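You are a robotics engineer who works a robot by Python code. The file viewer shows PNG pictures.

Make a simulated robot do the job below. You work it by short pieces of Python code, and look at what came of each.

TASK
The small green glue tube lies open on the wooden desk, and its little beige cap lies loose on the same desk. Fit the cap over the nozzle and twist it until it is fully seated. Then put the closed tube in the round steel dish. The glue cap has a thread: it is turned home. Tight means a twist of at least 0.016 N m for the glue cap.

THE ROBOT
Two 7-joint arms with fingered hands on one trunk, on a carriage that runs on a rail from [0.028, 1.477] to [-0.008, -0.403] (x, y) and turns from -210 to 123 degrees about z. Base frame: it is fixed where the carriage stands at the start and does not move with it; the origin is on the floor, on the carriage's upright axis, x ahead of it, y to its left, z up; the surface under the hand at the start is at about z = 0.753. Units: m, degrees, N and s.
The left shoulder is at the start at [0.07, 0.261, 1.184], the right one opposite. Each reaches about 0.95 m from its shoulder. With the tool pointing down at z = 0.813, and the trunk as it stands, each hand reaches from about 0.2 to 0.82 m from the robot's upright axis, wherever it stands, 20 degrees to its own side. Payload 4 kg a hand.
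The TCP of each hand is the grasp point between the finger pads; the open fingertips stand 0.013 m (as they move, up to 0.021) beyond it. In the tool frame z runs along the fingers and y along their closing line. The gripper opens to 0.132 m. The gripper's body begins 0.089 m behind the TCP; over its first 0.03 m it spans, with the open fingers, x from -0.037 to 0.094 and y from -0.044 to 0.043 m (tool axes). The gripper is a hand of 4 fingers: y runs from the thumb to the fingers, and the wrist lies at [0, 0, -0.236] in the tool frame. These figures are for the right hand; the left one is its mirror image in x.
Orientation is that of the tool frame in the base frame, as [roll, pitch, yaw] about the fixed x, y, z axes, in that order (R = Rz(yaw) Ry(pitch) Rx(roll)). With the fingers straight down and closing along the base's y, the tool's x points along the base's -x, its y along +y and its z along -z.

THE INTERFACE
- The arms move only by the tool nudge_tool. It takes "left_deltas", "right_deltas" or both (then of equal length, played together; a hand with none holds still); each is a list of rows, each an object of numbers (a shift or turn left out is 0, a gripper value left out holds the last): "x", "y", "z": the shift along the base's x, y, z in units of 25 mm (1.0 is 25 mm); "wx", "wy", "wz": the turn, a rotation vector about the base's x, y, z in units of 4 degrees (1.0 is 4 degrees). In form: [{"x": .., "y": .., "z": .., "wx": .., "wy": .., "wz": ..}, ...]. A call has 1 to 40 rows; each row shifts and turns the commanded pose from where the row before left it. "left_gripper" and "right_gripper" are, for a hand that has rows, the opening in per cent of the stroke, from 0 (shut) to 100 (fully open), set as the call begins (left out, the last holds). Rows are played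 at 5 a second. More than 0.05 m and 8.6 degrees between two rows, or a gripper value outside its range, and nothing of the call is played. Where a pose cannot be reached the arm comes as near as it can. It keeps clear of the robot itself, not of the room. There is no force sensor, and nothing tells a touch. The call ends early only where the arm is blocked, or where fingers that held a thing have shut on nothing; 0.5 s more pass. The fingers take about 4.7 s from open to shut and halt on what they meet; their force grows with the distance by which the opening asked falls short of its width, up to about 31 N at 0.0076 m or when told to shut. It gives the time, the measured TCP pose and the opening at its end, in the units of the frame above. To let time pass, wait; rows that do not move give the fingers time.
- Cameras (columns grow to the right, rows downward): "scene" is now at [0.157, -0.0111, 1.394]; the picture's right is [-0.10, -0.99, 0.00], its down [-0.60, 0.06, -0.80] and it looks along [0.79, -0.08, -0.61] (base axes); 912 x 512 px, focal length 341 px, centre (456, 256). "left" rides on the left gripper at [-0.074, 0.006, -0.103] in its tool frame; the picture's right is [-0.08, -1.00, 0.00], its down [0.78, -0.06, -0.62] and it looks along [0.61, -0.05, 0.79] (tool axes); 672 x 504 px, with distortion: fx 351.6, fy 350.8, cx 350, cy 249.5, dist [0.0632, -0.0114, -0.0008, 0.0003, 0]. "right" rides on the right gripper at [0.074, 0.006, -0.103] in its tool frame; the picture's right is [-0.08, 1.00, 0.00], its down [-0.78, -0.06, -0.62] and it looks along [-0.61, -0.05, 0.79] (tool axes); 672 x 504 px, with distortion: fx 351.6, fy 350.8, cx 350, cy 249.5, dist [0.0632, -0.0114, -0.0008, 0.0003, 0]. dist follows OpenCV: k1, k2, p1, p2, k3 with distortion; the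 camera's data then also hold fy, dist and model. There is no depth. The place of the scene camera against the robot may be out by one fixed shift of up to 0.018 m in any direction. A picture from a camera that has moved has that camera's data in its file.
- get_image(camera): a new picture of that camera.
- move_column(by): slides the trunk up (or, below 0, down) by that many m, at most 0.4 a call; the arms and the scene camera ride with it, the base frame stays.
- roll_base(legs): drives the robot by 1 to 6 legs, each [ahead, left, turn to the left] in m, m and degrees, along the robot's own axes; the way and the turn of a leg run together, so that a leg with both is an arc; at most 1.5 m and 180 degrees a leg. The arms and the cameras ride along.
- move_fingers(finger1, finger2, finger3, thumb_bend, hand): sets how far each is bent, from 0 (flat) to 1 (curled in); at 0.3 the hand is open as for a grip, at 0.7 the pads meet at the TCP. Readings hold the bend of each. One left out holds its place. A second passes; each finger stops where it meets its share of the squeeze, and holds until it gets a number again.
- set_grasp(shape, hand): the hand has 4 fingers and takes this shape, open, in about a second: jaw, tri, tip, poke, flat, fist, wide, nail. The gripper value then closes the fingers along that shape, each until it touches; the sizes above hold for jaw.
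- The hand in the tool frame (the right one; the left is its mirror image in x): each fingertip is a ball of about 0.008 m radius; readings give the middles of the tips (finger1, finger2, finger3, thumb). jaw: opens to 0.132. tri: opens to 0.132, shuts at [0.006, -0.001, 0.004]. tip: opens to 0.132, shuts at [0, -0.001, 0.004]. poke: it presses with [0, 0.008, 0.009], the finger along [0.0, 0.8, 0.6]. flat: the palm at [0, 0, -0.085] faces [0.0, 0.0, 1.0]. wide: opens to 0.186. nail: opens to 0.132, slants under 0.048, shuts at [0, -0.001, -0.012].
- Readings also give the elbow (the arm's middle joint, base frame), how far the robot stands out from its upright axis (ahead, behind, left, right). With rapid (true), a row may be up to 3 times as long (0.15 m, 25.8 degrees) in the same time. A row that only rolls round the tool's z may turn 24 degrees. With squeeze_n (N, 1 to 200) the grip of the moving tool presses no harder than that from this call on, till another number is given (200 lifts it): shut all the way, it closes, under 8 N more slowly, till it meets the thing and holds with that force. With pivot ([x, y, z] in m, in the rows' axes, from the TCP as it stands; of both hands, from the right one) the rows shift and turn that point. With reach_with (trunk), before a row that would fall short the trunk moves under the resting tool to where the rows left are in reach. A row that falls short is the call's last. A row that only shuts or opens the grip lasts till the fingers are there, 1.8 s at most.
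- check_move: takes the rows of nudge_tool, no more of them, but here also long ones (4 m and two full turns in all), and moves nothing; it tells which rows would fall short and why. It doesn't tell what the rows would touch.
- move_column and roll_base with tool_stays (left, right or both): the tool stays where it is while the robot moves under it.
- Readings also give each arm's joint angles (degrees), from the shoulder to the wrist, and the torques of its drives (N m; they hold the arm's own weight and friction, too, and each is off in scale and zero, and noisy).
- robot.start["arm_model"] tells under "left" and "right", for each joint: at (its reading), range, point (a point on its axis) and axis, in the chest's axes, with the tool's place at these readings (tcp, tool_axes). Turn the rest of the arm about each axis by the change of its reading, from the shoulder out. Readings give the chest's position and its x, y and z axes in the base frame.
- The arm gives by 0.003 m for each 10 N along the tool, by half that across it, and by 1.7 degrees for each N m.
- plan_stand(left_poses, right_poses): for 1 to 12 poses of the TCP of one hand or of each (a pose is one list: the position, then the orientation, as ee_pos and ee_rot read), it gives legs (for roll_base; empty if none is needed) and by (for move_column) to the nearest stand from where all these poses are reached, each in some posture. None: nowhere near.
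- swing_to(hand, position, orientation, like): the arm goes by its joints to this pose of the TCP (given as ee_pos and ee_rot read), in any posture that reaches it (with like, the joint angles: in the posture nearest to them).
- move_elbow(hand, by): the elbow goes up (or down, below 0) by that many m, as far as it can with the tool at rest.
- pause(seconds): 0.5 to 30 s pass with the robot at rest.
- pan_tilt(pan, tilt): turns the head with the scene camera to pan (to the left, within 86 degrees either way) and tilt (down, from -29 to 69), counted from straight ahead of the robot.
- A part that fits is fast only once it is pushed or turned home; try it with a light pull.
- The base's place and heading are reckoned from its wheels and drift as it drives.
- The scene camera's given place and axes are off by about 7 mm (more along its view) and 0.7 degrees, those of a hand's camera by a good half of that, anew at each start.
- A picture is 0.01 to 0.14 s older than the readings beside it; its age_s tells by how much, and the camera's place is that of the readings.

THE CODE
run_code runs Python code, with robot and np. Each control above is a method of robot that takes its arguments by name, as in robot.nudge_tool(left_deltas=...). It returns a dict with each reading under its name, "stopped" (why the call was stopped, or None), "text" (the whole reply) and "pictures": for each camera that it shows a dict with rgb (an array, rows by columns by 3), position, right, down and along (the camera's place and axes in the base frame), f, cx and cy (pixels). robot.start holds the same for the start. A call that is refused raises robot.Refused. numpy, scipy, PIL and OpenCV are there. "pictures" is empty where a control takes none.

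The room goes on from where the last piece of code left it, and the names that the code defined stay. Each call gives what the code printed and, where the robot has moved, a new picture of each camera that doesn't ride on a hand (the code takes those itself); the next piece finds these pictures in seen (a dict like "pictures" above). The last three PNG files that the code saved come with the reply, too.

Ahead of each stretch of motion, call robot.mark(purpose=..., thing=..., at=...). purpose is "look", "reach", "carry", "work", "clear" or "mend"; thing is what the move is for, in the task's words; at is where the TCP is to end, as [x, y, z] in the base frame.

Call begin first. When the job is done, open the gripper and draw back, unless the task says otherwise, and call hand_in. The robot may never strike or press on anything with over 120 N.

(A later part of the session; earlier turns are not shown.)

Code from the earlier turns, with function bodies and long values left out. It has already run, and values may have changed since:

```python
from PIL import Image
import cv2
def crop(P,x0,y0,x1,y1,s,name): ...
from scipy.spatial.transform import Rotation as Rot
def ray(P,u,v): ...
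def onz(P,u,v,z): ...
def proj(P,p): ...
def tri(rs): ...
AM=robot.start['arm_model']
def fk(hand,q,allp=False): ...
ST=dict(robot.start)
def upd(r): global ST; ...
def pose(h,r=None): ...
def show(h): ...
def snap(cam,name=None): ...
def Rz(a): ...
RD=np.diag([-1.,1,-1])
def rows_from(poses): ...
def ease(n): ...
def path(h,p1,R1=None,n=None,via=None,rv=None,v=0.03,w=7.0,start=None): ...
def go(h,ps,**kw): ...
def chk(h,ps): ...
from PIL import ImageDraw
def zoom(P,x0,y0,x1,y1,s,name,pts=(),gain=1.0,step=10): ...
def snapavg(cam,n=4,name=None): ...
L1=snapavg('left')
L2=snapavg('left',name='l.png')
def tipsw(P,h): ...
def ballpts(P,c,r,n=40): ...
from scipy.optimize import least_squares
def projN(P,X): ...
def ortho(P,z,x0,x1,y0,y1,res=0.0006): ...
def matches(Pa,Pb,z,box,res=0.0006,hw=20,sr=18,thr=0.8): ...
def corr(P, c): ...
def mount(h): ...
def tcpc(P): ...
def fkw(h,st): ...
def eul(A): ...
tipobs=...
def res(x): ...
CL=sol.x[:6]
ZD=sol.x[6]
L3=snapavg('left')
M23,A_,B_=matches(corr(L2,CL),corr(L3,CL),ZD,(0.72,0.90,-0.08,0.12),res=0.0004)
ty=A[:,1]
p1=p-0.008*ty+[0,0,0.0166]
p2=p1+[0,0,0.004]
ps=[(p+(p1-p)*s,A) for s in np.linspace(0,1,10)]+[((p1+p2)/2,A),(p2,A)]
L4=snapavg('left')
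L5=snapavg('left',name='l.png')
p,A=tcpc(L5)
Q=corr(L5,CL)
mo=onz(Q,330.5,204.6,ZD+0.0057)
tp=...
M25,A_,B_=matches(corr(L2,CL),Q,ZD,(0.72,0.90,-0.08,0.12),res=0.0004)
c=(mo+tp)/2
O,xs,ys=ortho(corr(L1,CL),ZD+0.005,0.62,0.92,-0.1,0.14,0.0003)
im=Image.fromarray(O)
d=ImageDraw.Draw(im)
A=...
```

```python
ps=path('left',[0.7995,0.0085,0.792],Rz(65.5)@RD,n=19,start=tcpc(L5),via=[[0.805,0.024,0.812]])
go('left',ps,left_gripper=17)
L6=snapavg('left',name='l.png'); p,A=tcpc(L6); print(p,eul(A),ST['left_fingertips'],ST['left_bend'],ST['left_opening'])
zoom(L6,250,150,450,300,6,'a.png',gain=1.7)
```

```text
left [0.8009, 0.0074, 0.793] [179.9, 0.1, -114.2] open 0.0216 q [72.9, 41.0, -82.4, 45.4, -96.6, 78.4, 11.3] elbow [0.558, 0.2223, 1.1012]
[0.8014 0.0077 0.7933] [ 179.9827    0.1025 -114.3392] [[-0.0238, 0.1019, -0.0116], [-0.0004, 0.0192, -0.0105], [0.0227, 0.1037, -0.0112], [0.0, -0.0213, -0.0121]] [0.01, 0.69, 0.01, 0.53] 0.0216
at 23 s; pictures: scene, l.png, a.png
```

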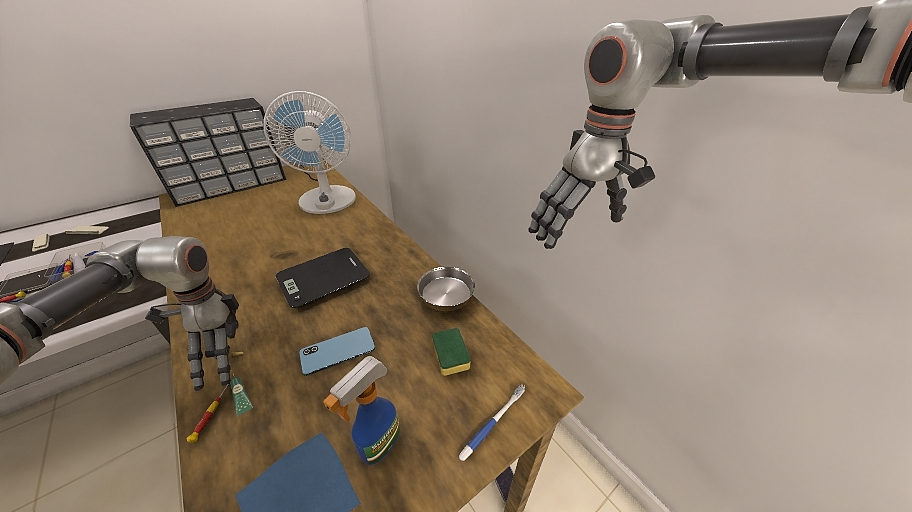

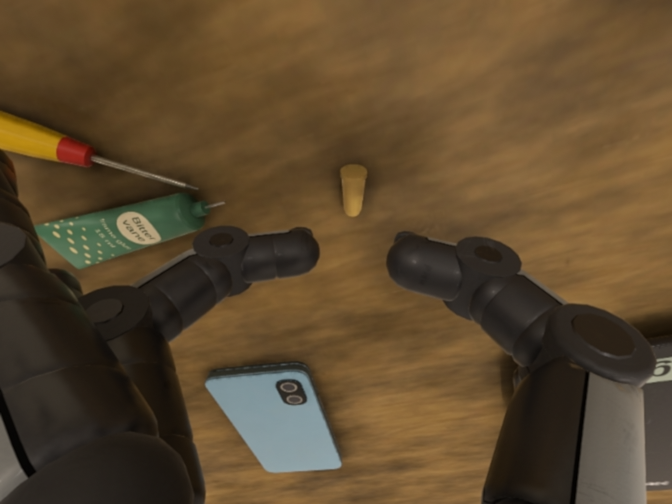

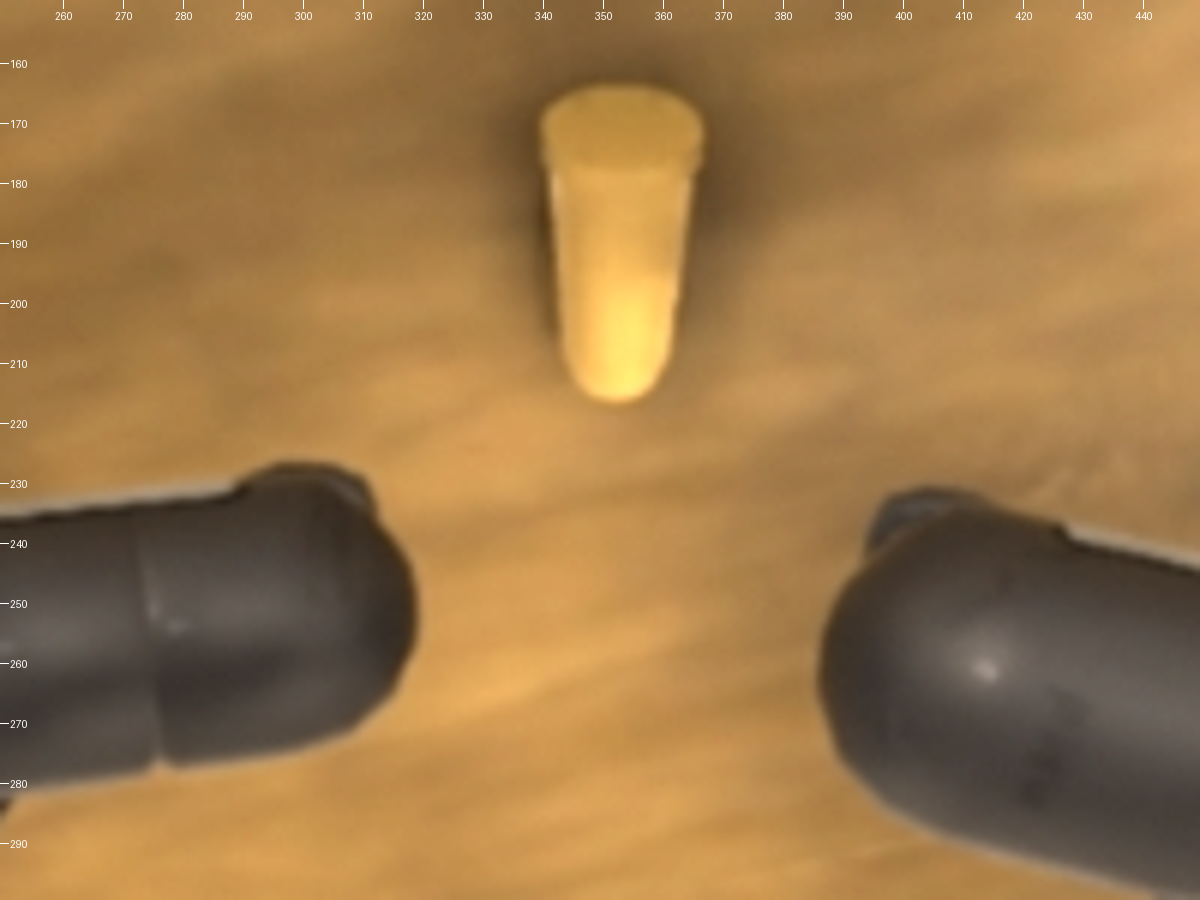

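```python
Q5=corr(L5,CL);Q6=corr(L6,CL)
M56,_,_=matches(Q5,Q6,ZD,(0.72,0.90,-0.08,0.12),res=0.0004)
print(len(M56),np.mean([m[2:] for m in M56],axis=0),np.std([m[2:] for m in M56],axis=0))
print(tri([ray(Q5,330.5,204.6),ray(Q6,353.2,171)]),tri([ray(Q5,289.5,217.2),ray(Q6,352.3,211)]))
mo=onz(Q6,353.2,171,ZD+.0057); tp=onz(Q6,352.3,211,ZD+.0045); print(mo,tp,np.degrees(np.arctan2(*(mo-tp)[[1,0]])))
ax=(tp-mo)/np.linalg.norm(tp-mo); g=mo+ax*0.0115
A=Rz(59.5)@RD@Rot.from_euler('x',-4.2,degrees=True).as_matrix()
print('tool y',A[:,1])
pg=np.array([g[0],g[1],ZD+0.005])-A@[0,-0.0003,-0.006]
print(pg,'f3',pg+A@[0.023,0.103,-0.0113])
assert A[2,1]>0
ps=path('left',pg+[0,0,0.006],A,n=8,start=tcpc(L6),via=[pg+[0,0,0.025]])
go('left',ps)
L7=snapavg('left',name='l.png'); p,A7=tcpc(L7); print(p,eul(A7),ST['left_fingertips'],ST['left_joint torques'])
zoom(L7,280,190,430,300,8,'a.png',gain=1.7,pts=[tuple(proj(corr(L7,CL),p+A7@[0,-0.0003,z])) for z in (-0.011,-0.006,0.0)])
```

```text
152 [ 0.0011 -0.0026] [0.0004 0.0003]
(array([0.8046, 0.0159, 0.7574]), [np.float64(0.001045502735201014), np.float64(0.001045502735200997)]) (array([ 0.7969, -0.0042,  0.7541]), [np.float64(0.0011934152551797625), np.float64(0.0011934152551798104)])
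[0.8048 0.0157 0.7594] [ 0.7976 -0.0032  0.7582] 69.09767663114737
tool y [-0.8593  0.5062  0.0732]
[0.8001 0.0053 0.7527] f3 [0.7006 0.0372 0.7715]
left [0.7995, 0.0058, 0.7594] [175.8, -0.1, -120.6] open 0.0216 q [71.0, 34.9, -82.7, 33.7, -95.6, 79.3, -0.6] elbow [0.5585, 0.1853, 1.083]
[0.7986 0.0058 0.7581] [ 175.7065   -0.0972 -120.6112] [[-0.0238, 0.1019, -0.0116], [-0.0004, 0.0192, -0.0105], [0.0227, 0.1037, -0.0112], [0.0, -0.0213, -0.0121]] [25.53, 4.86, 4.93, 0.61, 0.81, 0.27, 0.07]
at 25 s; pictures: scene, l.png, a.png
```

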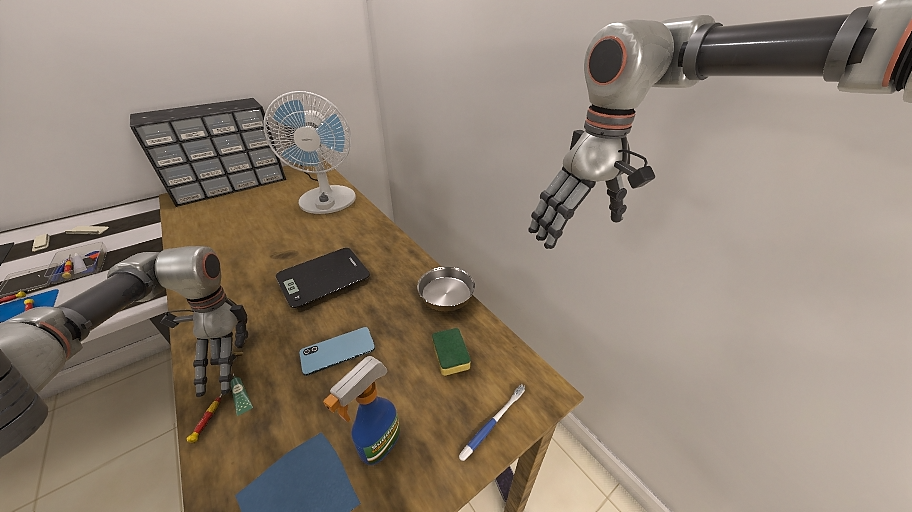

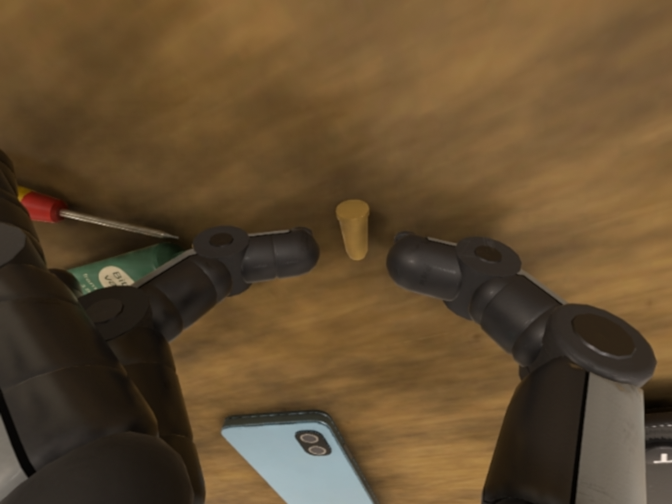

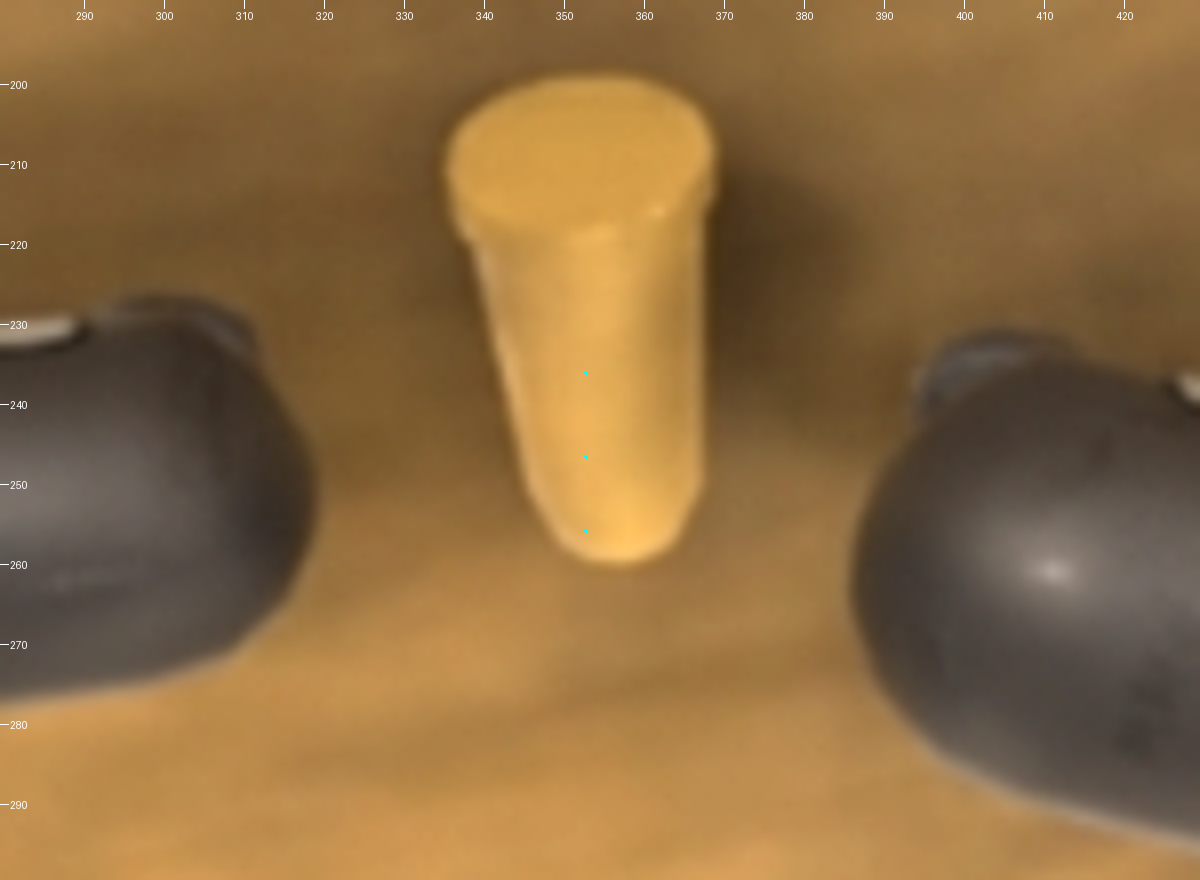

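```python
def tcpm(P,h=None):
    h=h or P['cam']; L_=[pose(h,P['st']),fkw(h,P['st'])]
    if P['cam']==h: L_.append(tcpc(P))
    return np.mean([l[0] for l in L_],axis=0),Rot.from_matrix([l[1] for l in L_]).mean().as_matrix()
def camat(P,p,A,c):
    t,Cm=mount(P['cam']); Q=dict(P); Q['position']=p+A@(t+Cm@c[:3]); C=A@Cm@Rot.from_rotvec(c[3:6]).as_matrix(); Q['right'],Q['down'],Q['along']=C.T; return Q
def nrm(P,uv):
    K=np.array([[P['f'],0,P['cx']],[0,P.get('fy',P['f']),P['cy']],[0,0,1]])
    xy=cv2.undistortPoints(np.array(uv,float).reshape(-1,1,2),K,np.array(P.get('dist',np.zeros(5))))[:,0]; return np.c_[xy,np.ones(len(xy))]
def planeN(Q,N,z):
    D=N@np.array([Q['right'],Q['down'],Q['along']]); return Q['position']+D*((z-Q['position'][2])/D[:,2])[:,None]
def BA(Ps,pairs,tipobs,c0,box,zprior=None):
    T=[tcpm(P) for P in Ps]; Ms=[]
    for i,j in pairs:
        M,_,_=matches(camat(Ps[i],*T[i],c0),camat(Ps[j],*T[j],c0),ZD,box,res=0.0005)
        print(i,j,len(M),end='; ')
        if len(M)>5: Ms.append((i,j,nrm(Ps[i],[m[0] for m in M]),nrm(Ps[j],[m[1] for m in M])))
    def TT(x): return [(T[k][0]+x[7+6*k:10+6*k],Rot.from_rotvec(x[10+6*k:13+6*k]).as_matrix()@T[k][1]) for k in range(len(Ps))]
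    def res(x):
        Qs=[camat(P,*t,x[:6]) for P,t in zip(Ps,TT(x))]; r=[]
        for i,j,a,b in Ms: r.append(((planeN(Qs[i],a,x[6])-planeN(Qs[j],b,x[6]))[:,:2]/(0.0004*(Qs[i]['position'][2]+Qs[j]['position'][2]-2*x[6])/0.3)).ravel())
        Q=camat(Ps[0],np.zeros(3),np.eye(3),x[:6])
        for _,t,uv in tipobs: r.append((proj(Q,np.array(t))-uv)/1.0)
        if zprior: r.append([(x[6]-zprior)/0.001])
        return np.concatenate(r+[x[:3]/0.003,x[3:6]/0.005,x[7:]/np.tile([.0005]*3+[.0015]*3,len(Ps))])
    s=least_squares(res,np.r_[c0,ZD,np.zeros(6*len(Ps))],x_scale=1e-3,loss='soft_l1')
    print('\n',s.x[:7]*1000,s.cost,np.sqrt(np.diag(np.linalg.inv(s.jac.T@s.jac)))[:7]*1000); print(s.x[7:].reshape(-1,6)*1000)
    return s.x[:6],s.x[6],TT(s.x),[camat(P,*t,s.x[:6]) for P,t in zip(Ps,TT(s.x))]
tipobs2=tipobs+[(L7,[0,0.0192,-0.0108],(295.5,252.2)),(L7,[0,-0.0213,-0.012],(413.5,262))]
CL,ZD,TL,QL=BA([L1,L2,L5,L6,L7],[(0,1),(0,2),(0,3),(0,4),(1,2),(1,3),(1,4),(2,3),(2,4),(3,4)],tipobs2,CL,(0.68,0.93,-0.15,0.13))
print([t[0] for t in TL])
mo,e=tri([ray(QL[2],330.5,204.6),ray(QL[3],353.2,171),ray(QL[4],352,208.8)]); print(mo,e)
tp,e=tri([ray(QL[2],289.5,217.2),ray(QL[3],352.3,211),ray(QL[4],356.3,254)]); print(tp,e)
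print('standing top',tri([ray(QL[0],379.4,119.7),ray(QL[1],351.6,188.1)]))
ndl,e=tri([ray(QL[0],349,184.7),ray(QL[1],253.8,83),ray(QL[2],224,99),ray(QL[3],225,202.5)]); print('needle',ndl,e)
p,A=TL[4]; print('in tool',A.T@(mo-p),A.T@(tp-p),'f3',p+A@[0.023,0.103,-0.0113])
print('mouth dia',33.5/351.6*((mo-QL[4]['position'])@QL[4]['along']))
```

```text
0 1 157; 0 2 190; 0 3 140; 0 4 153; 1 2 185; 1 3 77; 1 4 65; 2 3 129; 2 4 79; 3 4 142; 
 [  0.0067  -0.8465   0.9313  -6.0128  -6.1575  -1.9416 752.8341] 162.0076860544258 [0.3789 0.1919 0.5119 0.8543 2.4437 2.9007 0.7239]
[[ 0.172  -0.2809  0.1848 -0.4339  0.2453  0.0494]
 [ 0.1468 -0.307  -0.2776 -0.2864  0.5612 -1.3555]
 [ 0.0005 -0.4353  0.0865 -1.1665 -0.2206 -0.4835]
 [-0.3519  0.8689 -0.3271 -0.2482 -0.5459  1.7268]
 [-0.0162  0.6737  0.3009  1.5144  0.3089  0.3508]]
[array([0.792 , 0.0357, 0.8872]), array([0.8016, 0.0215, 0.8074]), array([0.8062, 0.0277, 0.791 ]), array([0.8006, 0.0085, 0.7927]), array([0.7992, 0.0065, 0.759 ])]
[0.8039 0.0164 0.7583] [np.float64(9.384499752626927e-05), np.float64(7.397760892833195e-05), np.float64(4.192784964057474e-05)]
[ 0.7961 -0.0033  0.7559] [np.float64(0.00019600208457422542), np.float64(0.0003356453525760733), np.float64(0.0003174561312967696)]
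standing top (array([0.8005, 0.0223, 0.7743]), [np.float64(2.0909945105997907e-05), np.float64(2.0909945105922565e-05)])
needle [0.7474 0.023  0.7616] [np.float64(9.010694074222027e-05), np.float64(0.00019708360230426012), np.float64(0.0003060383732131966), np.float64(0.0003681894432498782)]
in tool [-0.011   0.0009  0.0008] [ 0.01   -0.0025  0.003 ] f3 [0.6998 0.0385 0.778 ]
mouth dia 0.01136524384743088
at 25 s; pictures: none, as the robot has not moved
```

```python
def rel(h,d,n=3,**kw):
    I=np.eye(3); return go(h,[(np.array(d,float)*s,I) for s in ease(n)],**kw)
p,A=TL[4]
d=A@[0.001,-0.0007,0]; d[2]=-0.0066
rel('left',d,n=4)
print(ST['left_fingertips'],ST['left_joint torques'])
L8=snapavg('left'); zoom(L8,280,190,430,300,6,'b.png',gain=1.7)
r=upd(robot.nudge_tool(left_deltas=[{}],left_gripper=0,squeeze_n=5)); show('left'); print(ST['left_fingertips'],ST['left_joint torques'],ST['t'])
L9=snapavg('left',name='l.png'); print(ST['left_fingertips'],ST['left_opening'],ST['t'])
zoom(L9,280,190,430,300,6,'a.png',gain=1.7)
```

```text
left [0.7982, 0.0039, 0.7516] [175.8, -0.1, -120.6] open 0.0216 q [70.4, 34.4, -82.7, 32.9, -95.6, 78.7, -0.8] elbow [0.5565, 0.1827, 1.08]
[[-0.0238, 0.1019, -0.0116], [-0.0004, 0.0192, -0.0105], [0.0227, 0.1037, -0.0112], [0.0, -0.0213, -0.0121]] [23.7, 3.76, 4.33, 1.21, 0.77, 0.09, 0.06]
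left [0.7978, 0.0047, 0.7529] [175.7, -0.1, -120.7] open 0.0018 q [70.4, 34.3, -82.7, 32.7, -95.5, 78.9, -1.0] elbow [0.5559, 0.1813, 1.0787]
[[-0.0228, 0.0931, -0.0032], [-0.0002, 0.0071, -0.011], [0.0229, 0.097, -0.0076], [0.0003, -0.0121, -0.0126]] [24.47, 3.1, 5.31, 0.62, 0.86, -0.09, 0.01] 28.3
[[-0.0228, 0.0931, -0.0032], [-0.0002, 0.0071, -0.011], [0.0229, 0.097, -0.0076], [0.0003, -0.0121, -0.0126]] 0.0018 28.3
at 28 s; pictures: scene, b.png, l.png, a.png
```

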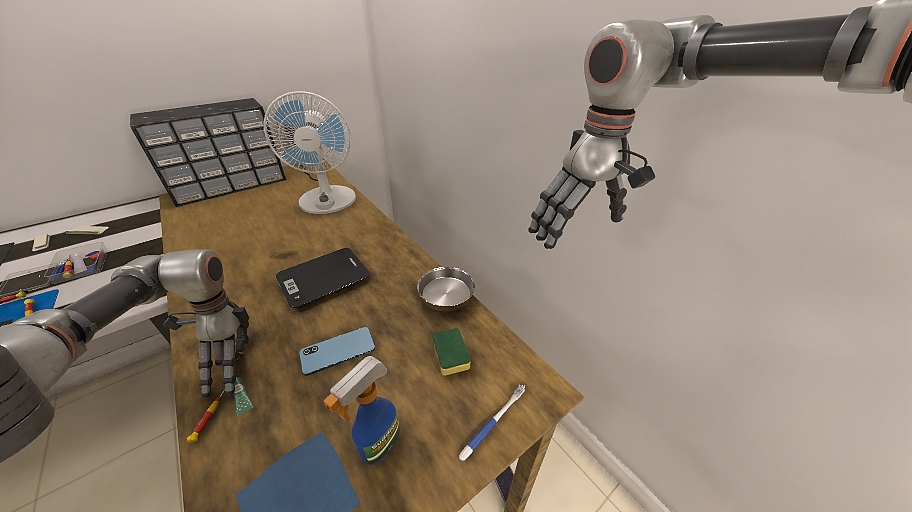

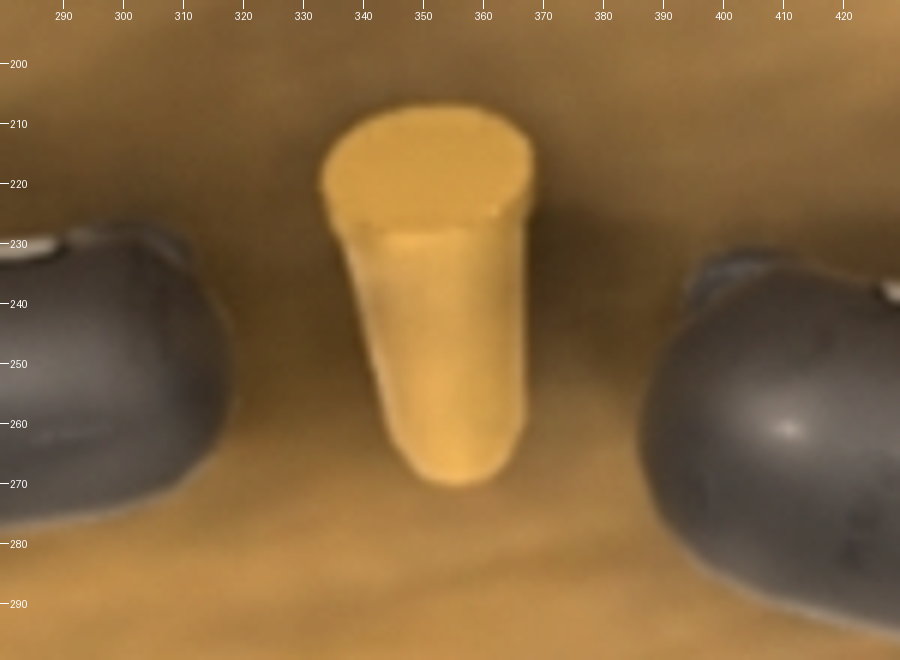

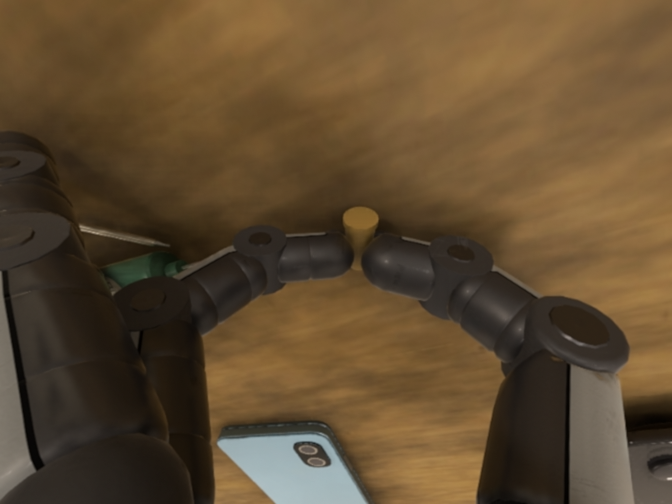

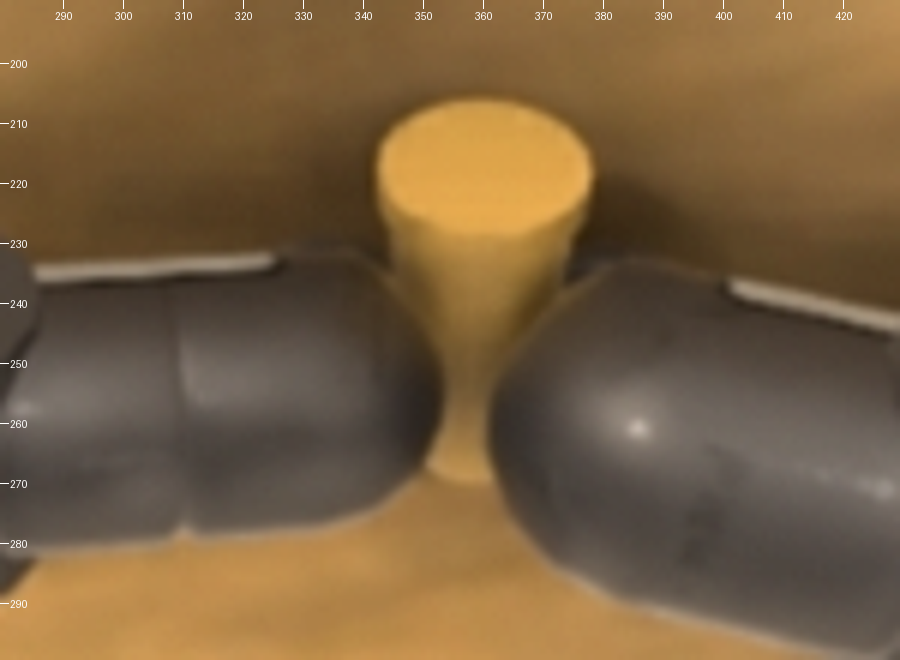

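```python
robot.mark(purpose='carry',thing='glue cap',at=[0.798,0.005,0.80])
I=np.eye(3)
go('left',[(np.array([0,0,z]),I) for z in (0,0.004,0.012,0.02,0.028,0.036,0.044,0.05)])
L10=snapavg('left',name='l.png'); print(ST['left_fingertips'],ST['left_opening'],ST['t'])
zoom(L10,280,190,430,300,6,'a.png',gain=1.7)
```

```text
left [0.7991, 0.0051, 0.8021] [175.7, 0.0, -120.6] open 0.0021 q [74.4, 37.7, -82.8, 39.3, -95.8, 83.2, 2.3] elbow [0.558, 0.1998, 1.1039]
[[-0.0226, 0.0817, 0.001], [-0.0002, 0.0071, -0.011], [0.0228, 0.0906, -0.0024], [0.0003, -0.0121, -0.0126]] 0.0021 30.0
at 30 s; pictures: scene, l.png, a.png
```

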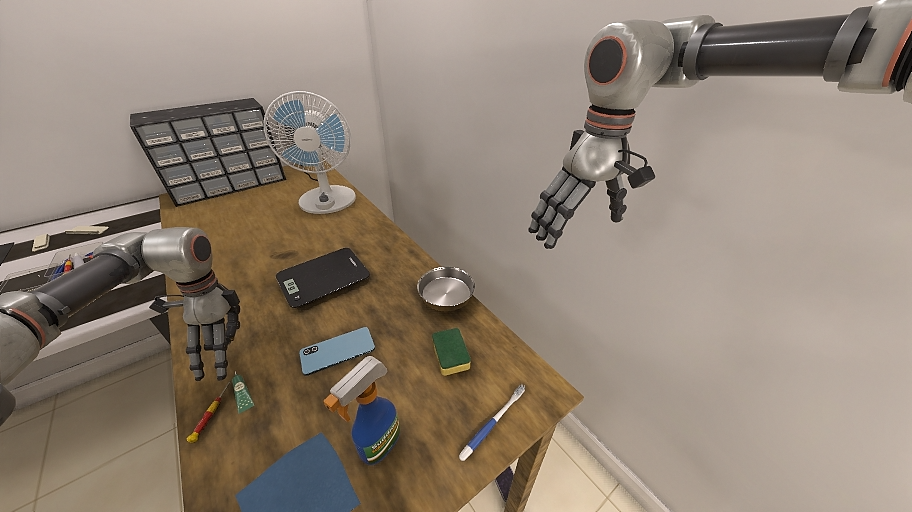

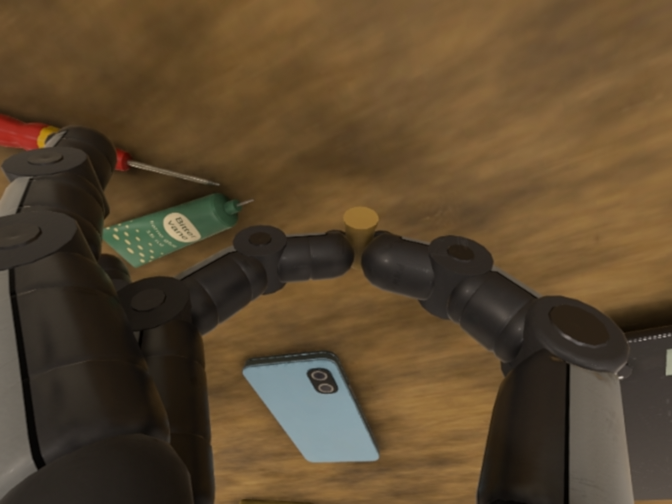

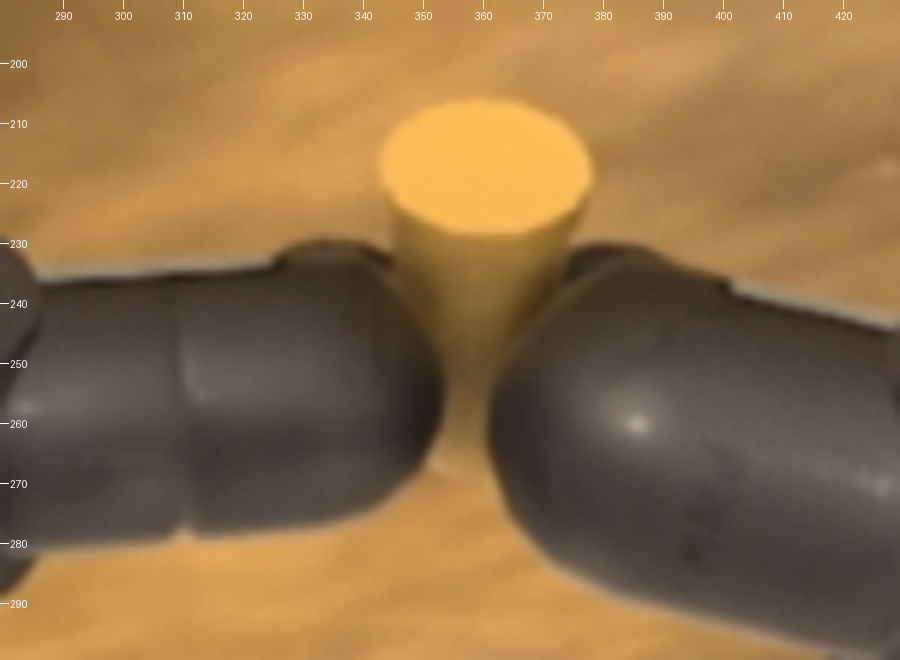

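```python
def side(az):
    z=np.array([np.cos(np.radians(az)),np.sin(np.radians(az)),0]); x=np.array([0,0,1.]); return np.c_[x,np.cross(z,x),z]
Q10=camat(L10,*tcpm(L10),CL)
zoom(L10,90,150,270,280,7,'b.png',gain=1.4)
ps=path('left',[0.48,0.10,1.15],side(-95),via=[[0.74,0.02,0.98]],v=0.03,w=6)
print(len(ps)); t=robot.check_move(left_deltas=rows_from(ps))['text']; print(t)
if t.startswith('every row'):
    robot.mark(purpose='carry',thing='glue cap',at=[0.48,0.10,1.15])
    go('left',ps)
    L11=snapavg('left',name='l.png'); print(ST['left_fingertips'],ST['left_opening'],ST['t'])
```

```text
22
every row is in reach
left fingertips at the last pose, as now bent (base frame): [[0.398, 0.105, 1.127], [0.474, 0.11, 1.15], [0.389, 0.11, 1.173], [0.493, 0.111, 1.15]]
left [0.4801, 0.0986, 1.152] [-0.5, -89.8, 85.5] open 0.0021 q [66.1, 118.9, -94.0, 137.0, 13.7, 49.0, -34.8] elbow [0.2558, 0.5481, 1.2436]
[[-0.0226, 0.0817, 0.001], [-0.0002, 0.0071, -0.011], [0.0228, 0.0906, -0.0024], [0.0003, -0.0121, -0.0126]] 0.0021 34.7
at 35 s; pictures: scene, b.png, l.png
```

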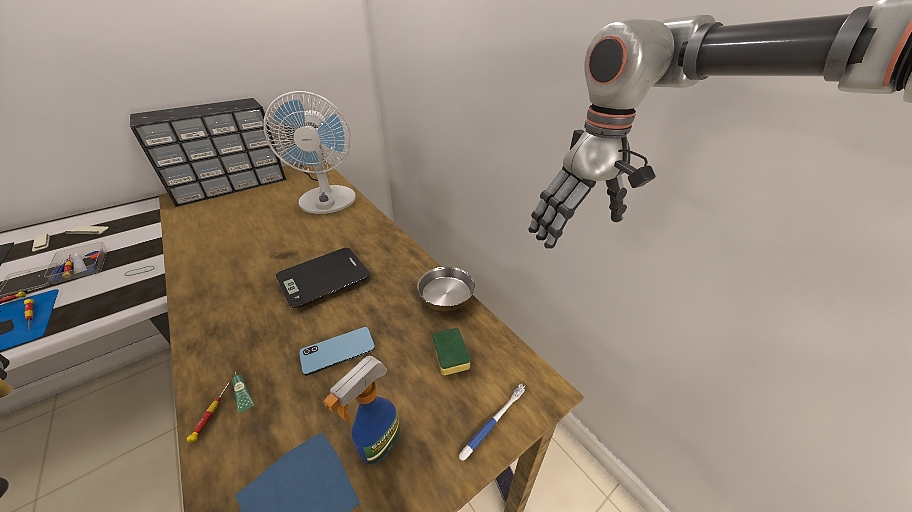

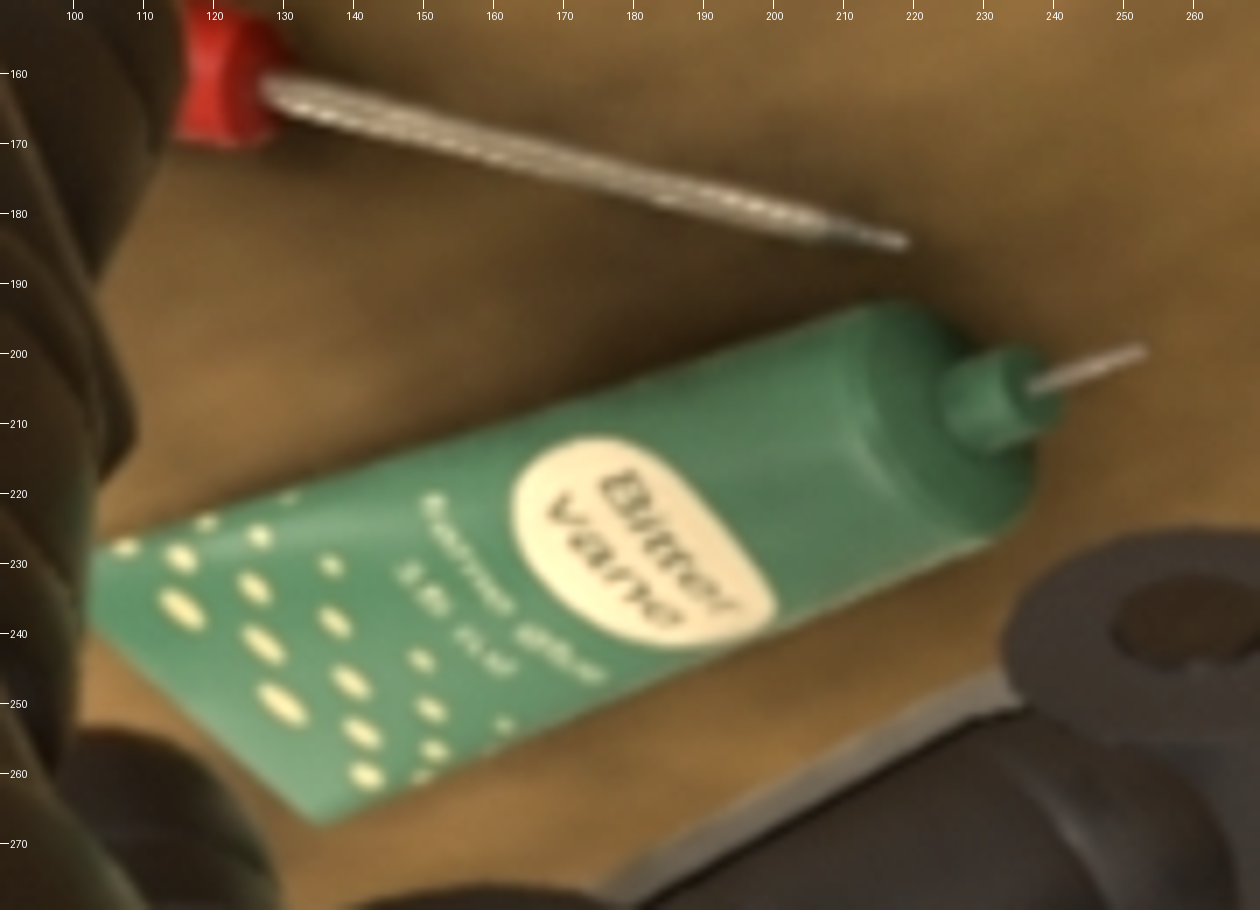

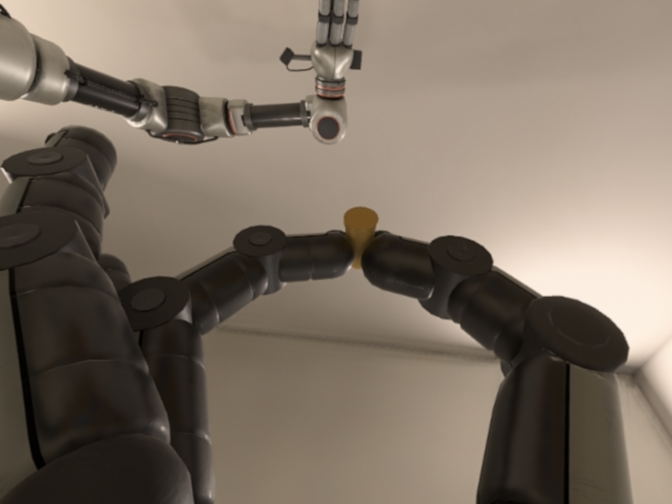

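```python
print('needle tip',onz(Q10,253,199.5,ZD+.0088),'neck top',onz(Q10,236.5,205,ZD+.0088),'tail',onz(Q10,135,267.5,ZD+.003),'sd tip',onz(Q10,219,184,ZD+.0046),'sd',onz(Q10,127,162,ZD+.006))
robot.mark(purpose='reach',thing='glue tube',at=[0.70,0.02,0.767])
r=upd(robot.roll_base(legs=[[0,0,45]],tool_stays='left'))
print(r['text'])
R1=snapavg('right',name='r.png')
```

```text
needle tip [0.7497 0.0185 0.7616] neck top [0.7405 0.0192 0.7616] tail [0.6544 0.0065 0.7558] sd tip [0.7371 0.0304 0.7574] sd [0.7063 0.0563 0.7588]
t: 41.4
left_ee_pos: [0.4784, 0.0977, 1.1502]
left_ee_rot: [-9.1, -89.6, 93.8]
left_opening: 0.0021
left_shape: nail
left_bend: [0.22, 0.75, 0.12, 0.89]
left_fingertips: [[-0.0226, 0.0817, 0.001], [-0.0002, 0.0071, -0.011], [0.0228, 0.0906, -0.0024], [0.0003, -0.0121, -0.0126]]
left_joint angles: [77.6, 40.7, -88.7, 100.6, -5.6, 48.5, -7.0]
left_joint torques: [21.05, 1.52, 9.33, 1.24, 0.81, 0.24, 0.05]
left_elbow: [0.2449, 0.5514, 1.1193]
right_ee_pos: [0.6595, -0.1157, 1.0996]
right_ee_rot: [180.0, -0.2, -150.9]
right_opening: 0.1318
right_shape: jaw
right_bend: [0.3, 0.3, 0.3, 0.3]
right_fingertips: [[0.0223, 0.0744, 0.0052], [-0.0004, 0.074, 0.0056], [-0.0232, 0.0739, 0.0047], [0.0002, -0.0749, 0.0037]]
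right_joint angles: [-52.1, 146.8, 46.7, 74.5, -54.5, 81.6, 100.6]
right_joint torques: [13.78, 4.3, 8.34, -4.68, 0.62, -0.02, -0.04]
right_elbow: [0.4323, -0.3552, 1.3686]
trunk travel left (down, up): [-0.661, 0.279]
robot x, y, heading: [-0.0009, -0.0012, 13.4]
stands out: [0.691, 0.271, 1.664, 0.624]
chest position: [0.0003, -0.0002, 1.1837]
chest axes: [[0.9729, 0.231, 0.0001], [-0.231, 0.9729, 0.0], [-0.0001, -0.0001, 1.0]]
head pan, tilt: [-5.9, 37.3]
at 41 s; pictures: scene, r.png
```

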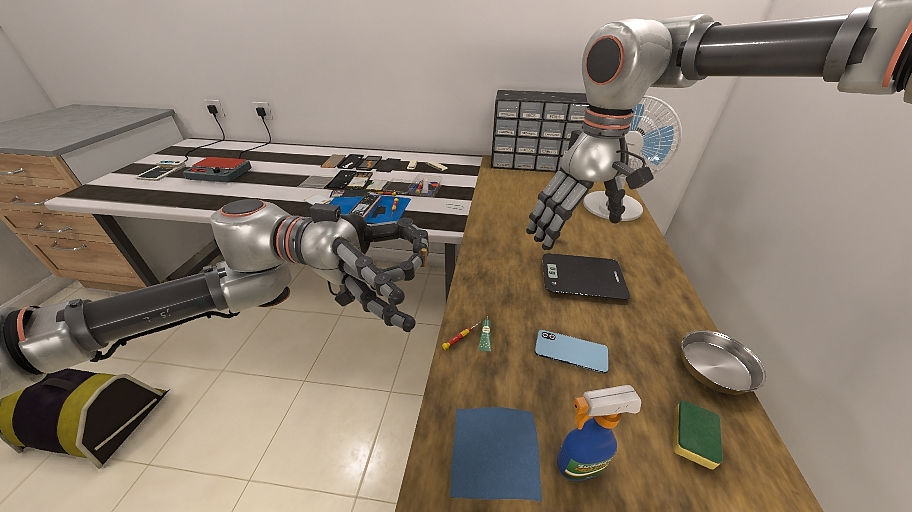

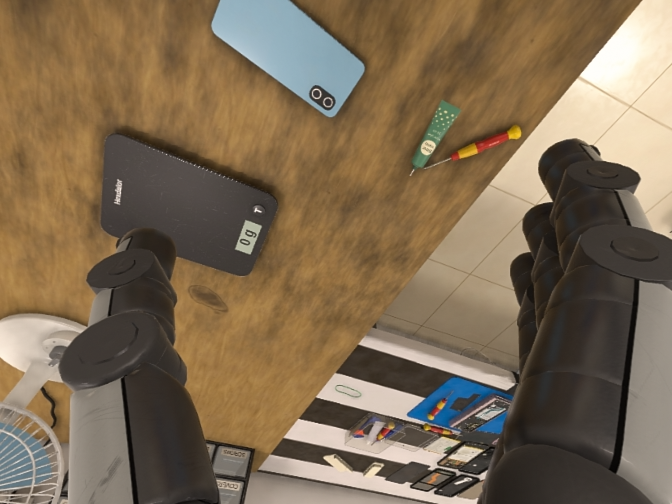

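```python
zoom(L6,25,135,235,280,6,'a.png',gain=1.4)
print('tail',tri([ray(QL[0],328,276),ray(QL[3],79,268.5)]))
print('label',tri([ray(QL[0],330.3,231.5),ray(QL[3],138.5,229)]))
print('sd neck',tri([ray(QL[0],291,213),ray(QL[3],91,157.5)]),'tip',tri([ray(QL[0],334.5,190),ray(QL[1],246,43.5),ray(QL[3],198.5,188.5)]))
print('neck top',tri([ray(QL[0],344.7,195),ray(QL[1],231,60.5),ray(QL[3],206.5,207)]))
zoom(R1,400,90,530,185,9,'b.png',gain=1.2)
```

```text
tail (array([0.6488, 0.0089, 0.7524]), [np.float64(5.5987253211347985e-05), np.float64(5.598725321116904e-05)])
label (array([0.7039, 0.0235, 0.7622]), [np.float64(0.00010477511708157821), np.float64(0.00010477511708172363)])
sd neck (array([0.7092, 0.0567, 0.7607]), [np.float64(0.00010067652678108132), np.float64(0.00010067652678115679)]) tip (array([0.7377, 0.0307, 0.7573]), [np.float64(0.0002910201461844377), np.float64(0.00011029639221582095), np.float64(0.0002763722948698163)])
neck top (array([0.737 , 0.0226, 0.7592]), [np.float64(0.0003121701483199353), np.float64(0.00014404788668029468), np.float64(0.00030207380135402706)])
at 41 s; pictures: a.png, b.png
```

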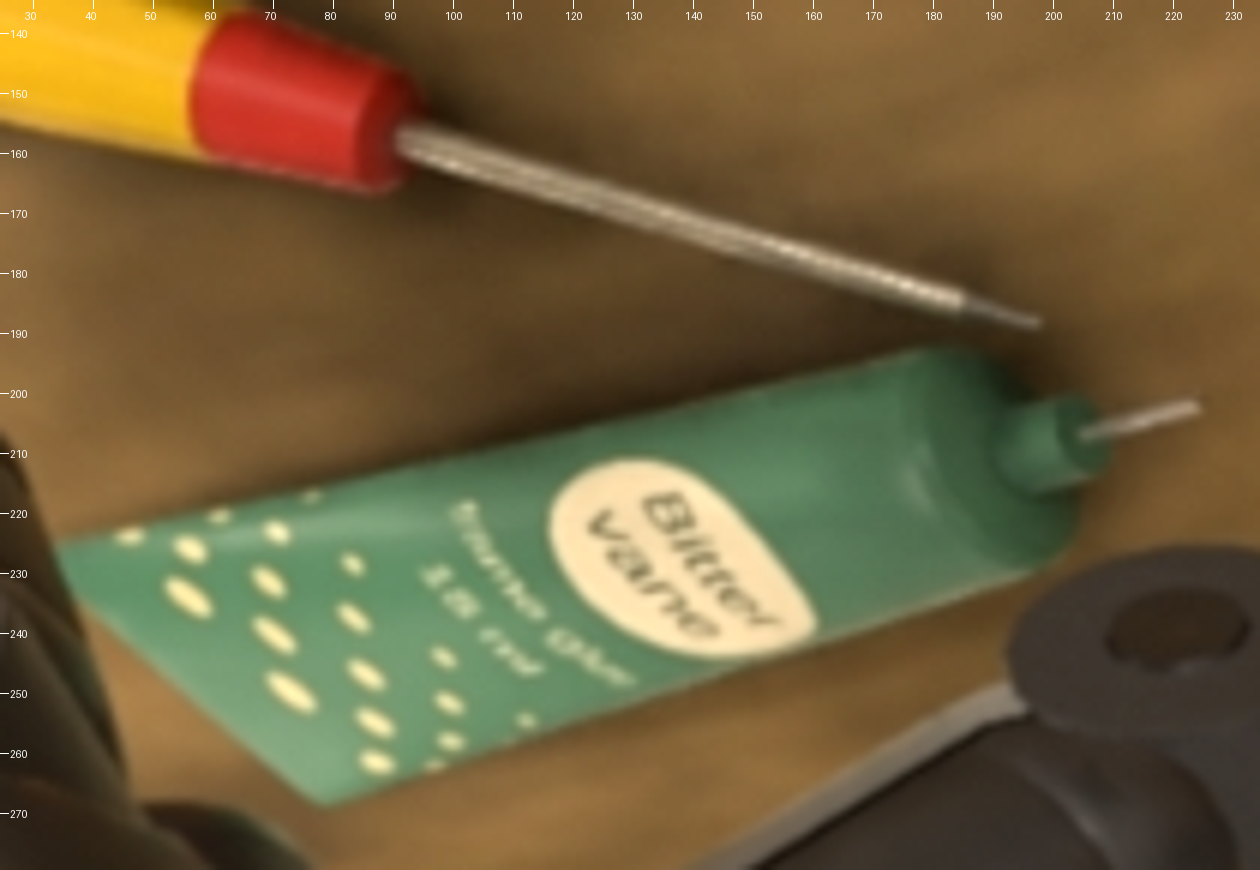

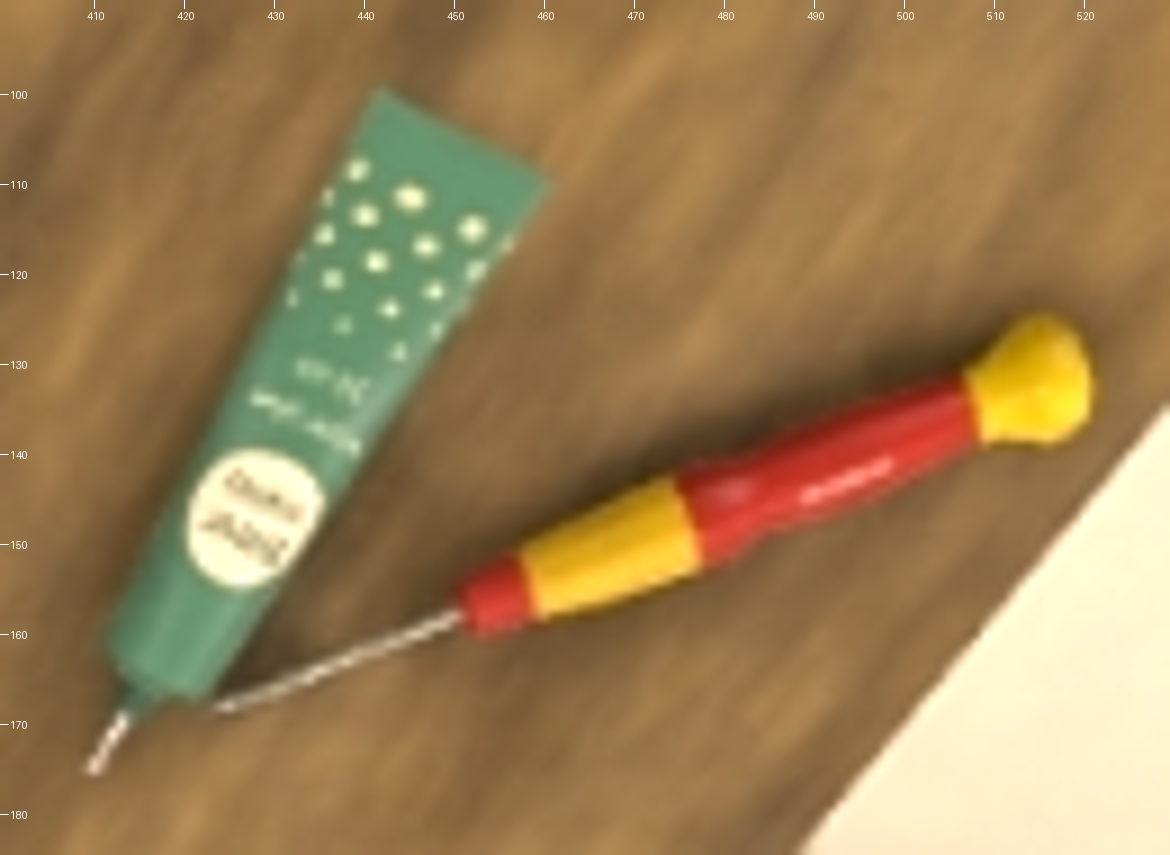

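```python
QR1=camat(R1,*tcpm(R1),np.zeros(6))
print(onz(QR1,409.5,175.5,ZD+.0088),onz(QR1,441.5,99,ZD+.001),onz(QR1,461,109.5,ZD+.001),onz(QR1,451,158,ZD+.0075))
AG=Rz(179)@RD
ps=path('right',[0.697,0.019,0.80],AG,via=[[0.697,0.019,0.98]],v=0.03,w=7.5)
t=robot.check_move(right_deltas=rows_from(ps))['text']; print(len(ps),t)
if t.startswith('every row'):
    robot.mark(purpose='reach',thing='glue tube',at=[0.697,0.02,0.766])
    go('right',ps,right_gripper=24)
    R2=snapavg('right',name='r.png'); print(ST['right_fingertips'],ST['right_opening'],ST['left_opening'],ST['t'])
```

```text
[0.7551 0.0168 0.7616] [0.6567 0.003  0.7538] [0.6571 0.0315 0.7538] [0.7117 0.0538 0.7603]
26 right hand would fall short: row 6, 7, 8, 9, 10, 11, 12, 13, 14, 15, 16, 17, 18, 19, 20, 21, 22, 24 (row 6: joint 1, 2 at its end (1 is at the shoulder); short by 0.015 m and 6.0 degrees; another posture of the arm reaches the last pose; with reach_with the robot looks for a place from which the rows are in reach)
right fingertips at the last pose, as now bent (base frame): [[0.719, -0.054, 0.794], [0.696, -0.054, 0.794], [0.673, -0.053, 0.794], [0.699, 0.095, 0.796]]
at 41 s; pictures: scene
```

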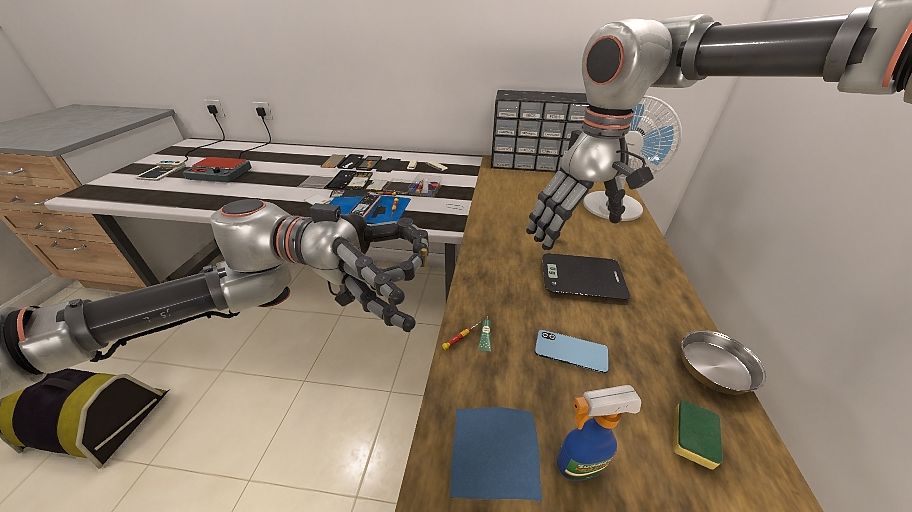

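```python
def chest(): return np.array(ST['chest position']),np.array(ST['chest axes']).T
def fkw_all(h,q):
    c,Cx=chest(); p,A,pts,axs=fk(h,q,True); return c+Cx@p,Cx@A,[c+Cx@x for x in pts]
def ik(h,p,A,q0,w=1e-4):
    lo,hi=np.array(AM[h]['range']).T
    def f(q):
        pp,AA,_=fkw_all(h,q); return np.r_[pp-p,0.3*Rot.from_matrix(AA@A.T).as_rotvec(),w*np.radians(q-q0)*10]
    s=least_squares(f,np.clip(q0,lo+1,hi-1),bounds=(lo,hi)); return s.x,np.linalg.norm(s.fun[:6])
q0=np.array(ST['right_joint angles'])
for az in (120,179):
  for like in ([85,30,-82,55,-90,88,0],[100,30,-100,55,-70,88,0],[85,30,82,55,90,88,0]):
    q,e=ik('right',np.array([0.697,0.01,0.90]),Rz(az)@RD,np.array(like,float)); print(az,q.round(1),e,fkw_all('right',q)[2][3])
q,e=ik('right',np.array([0.697,0.01,0.90]),Rz(120)@RD,np.array([100,30,-100,55,-70,88,0.]))
for s in np.linspace(0,1,11):
    p,A,pts=fkw_all('right',q0+(q-q0)*s); print(p,A[:,2],'elbow',pts[3],'wrist',pts[5])
```

```text
120 [ 84.2  21.1 -86.3  55.7 -95.4  88.2  17.9] 1.8255855156078137e-06 [ 0.5004 -0.2574  1.1494]
120 [  93.    20.2 -106.5   55.8  -78.8   78.9   17.5] 2.2548357453400778e-06 [ 0.5021 -0.2528  1.1939]
120 [ 86.5  -5.5 147.    2.   31.9  92.7 -12.2] 0.06725195705978751 [ 0.4845 -0.1346  1.1346]
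179 [ 84.6  21.1 -87.3  55.6 -94.6  87.8 -41.1] 4.260545532200744e-06 [ 0.5006 -0.2573  1.1515]
179 [  92.2   20.4 -104.6   55.8  -80.4   79.8  -41.4] 4.079986327105202e-06 [ 0.5021 -0.2536  1.1897]
179 [ 84.8  -5.2  14.8   2.  164.   94.6 -71. ] 0.0669674892552511 [ 0.4856 -0.127   1.18  ]
[ 0.6608 -0.1151  1.0987] [-0.0014 -0.0016 -1.    ] elbow [ 0.4331 -0.3558  1.3659] wrist [ 0.6611 -0.1148  1.335 ]
[ 0.6916 -0.2934  1.146 ] [ 0.1159 -0.0185 -0.9931] elbow [ 0.3693 -0.444   1.3823] wrist [ 0.6641 -0.2889  1.3806]
[ 0.669  -0.4472  1.1432] [ 0.1619  0.0183 -0.9866] elbow [ 0.305  -0.518   1.3577] wrist [ 0.6306 -0.4514  1.3764]
[ 0.6284 -0.5436  1.0824] [ 0.1616  0.1188 -0.9797] elbow [ 0.2577 -0.5696  1.2983] wrist [ 0.5901 -0.5716  1.3139]
[ 0.6016 -0.5641  0.985 ] [ 0.1276  0.2646 -0.9559] elbow [ 0.2405 -0.593   1.2189] wrist [ 0.5714 -0.6266  1.2109]
[ 0.6017 -0.5103  0.8874] [ 0.0579  0.4128 -0.909 ] elbow [ 0.2581 -0.5859  1.1393] wrist [ 0.5879 -0.6078  1.1022]
[ 0.6214 -0.4023  0.8205] [-0.0467  0.5116 -0.858 ] elbow [ 0.3058 -0.5502  1.0791] wrist [ 0.6324 -0.5232  1.0232]
[ 0.6449 -0.271   0.7962] [-0.1614  0.5195 -0.8391] elbow [ 0.3706 -0.4912  1.0529] wrist [ 0.683  -0.3938  0.9945]
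[ 0.6619 -0.1468  0.8081] [-0.2309  0.4217 -0.8769] elbow [ 0.4356 -0.4166  1.0668] wrist [ 0.7164 -0.2465  1.0153]
[ 0.6755 -0.0507  0.844 ] [-0.1893  0.2349 -0.9534] elbow [ 0.4837 -0.3346  1.1175] wrist [ 0.7202 -0.1062  1.0693]
[0.697 0.01  0.9  ] [-0.  0. -1.] elbow [ 0.5021 -0.2528  1.1939] wrist [0.697  0.01   1.1363]
at 41 s; pictures: none, as the robot has not moved
```

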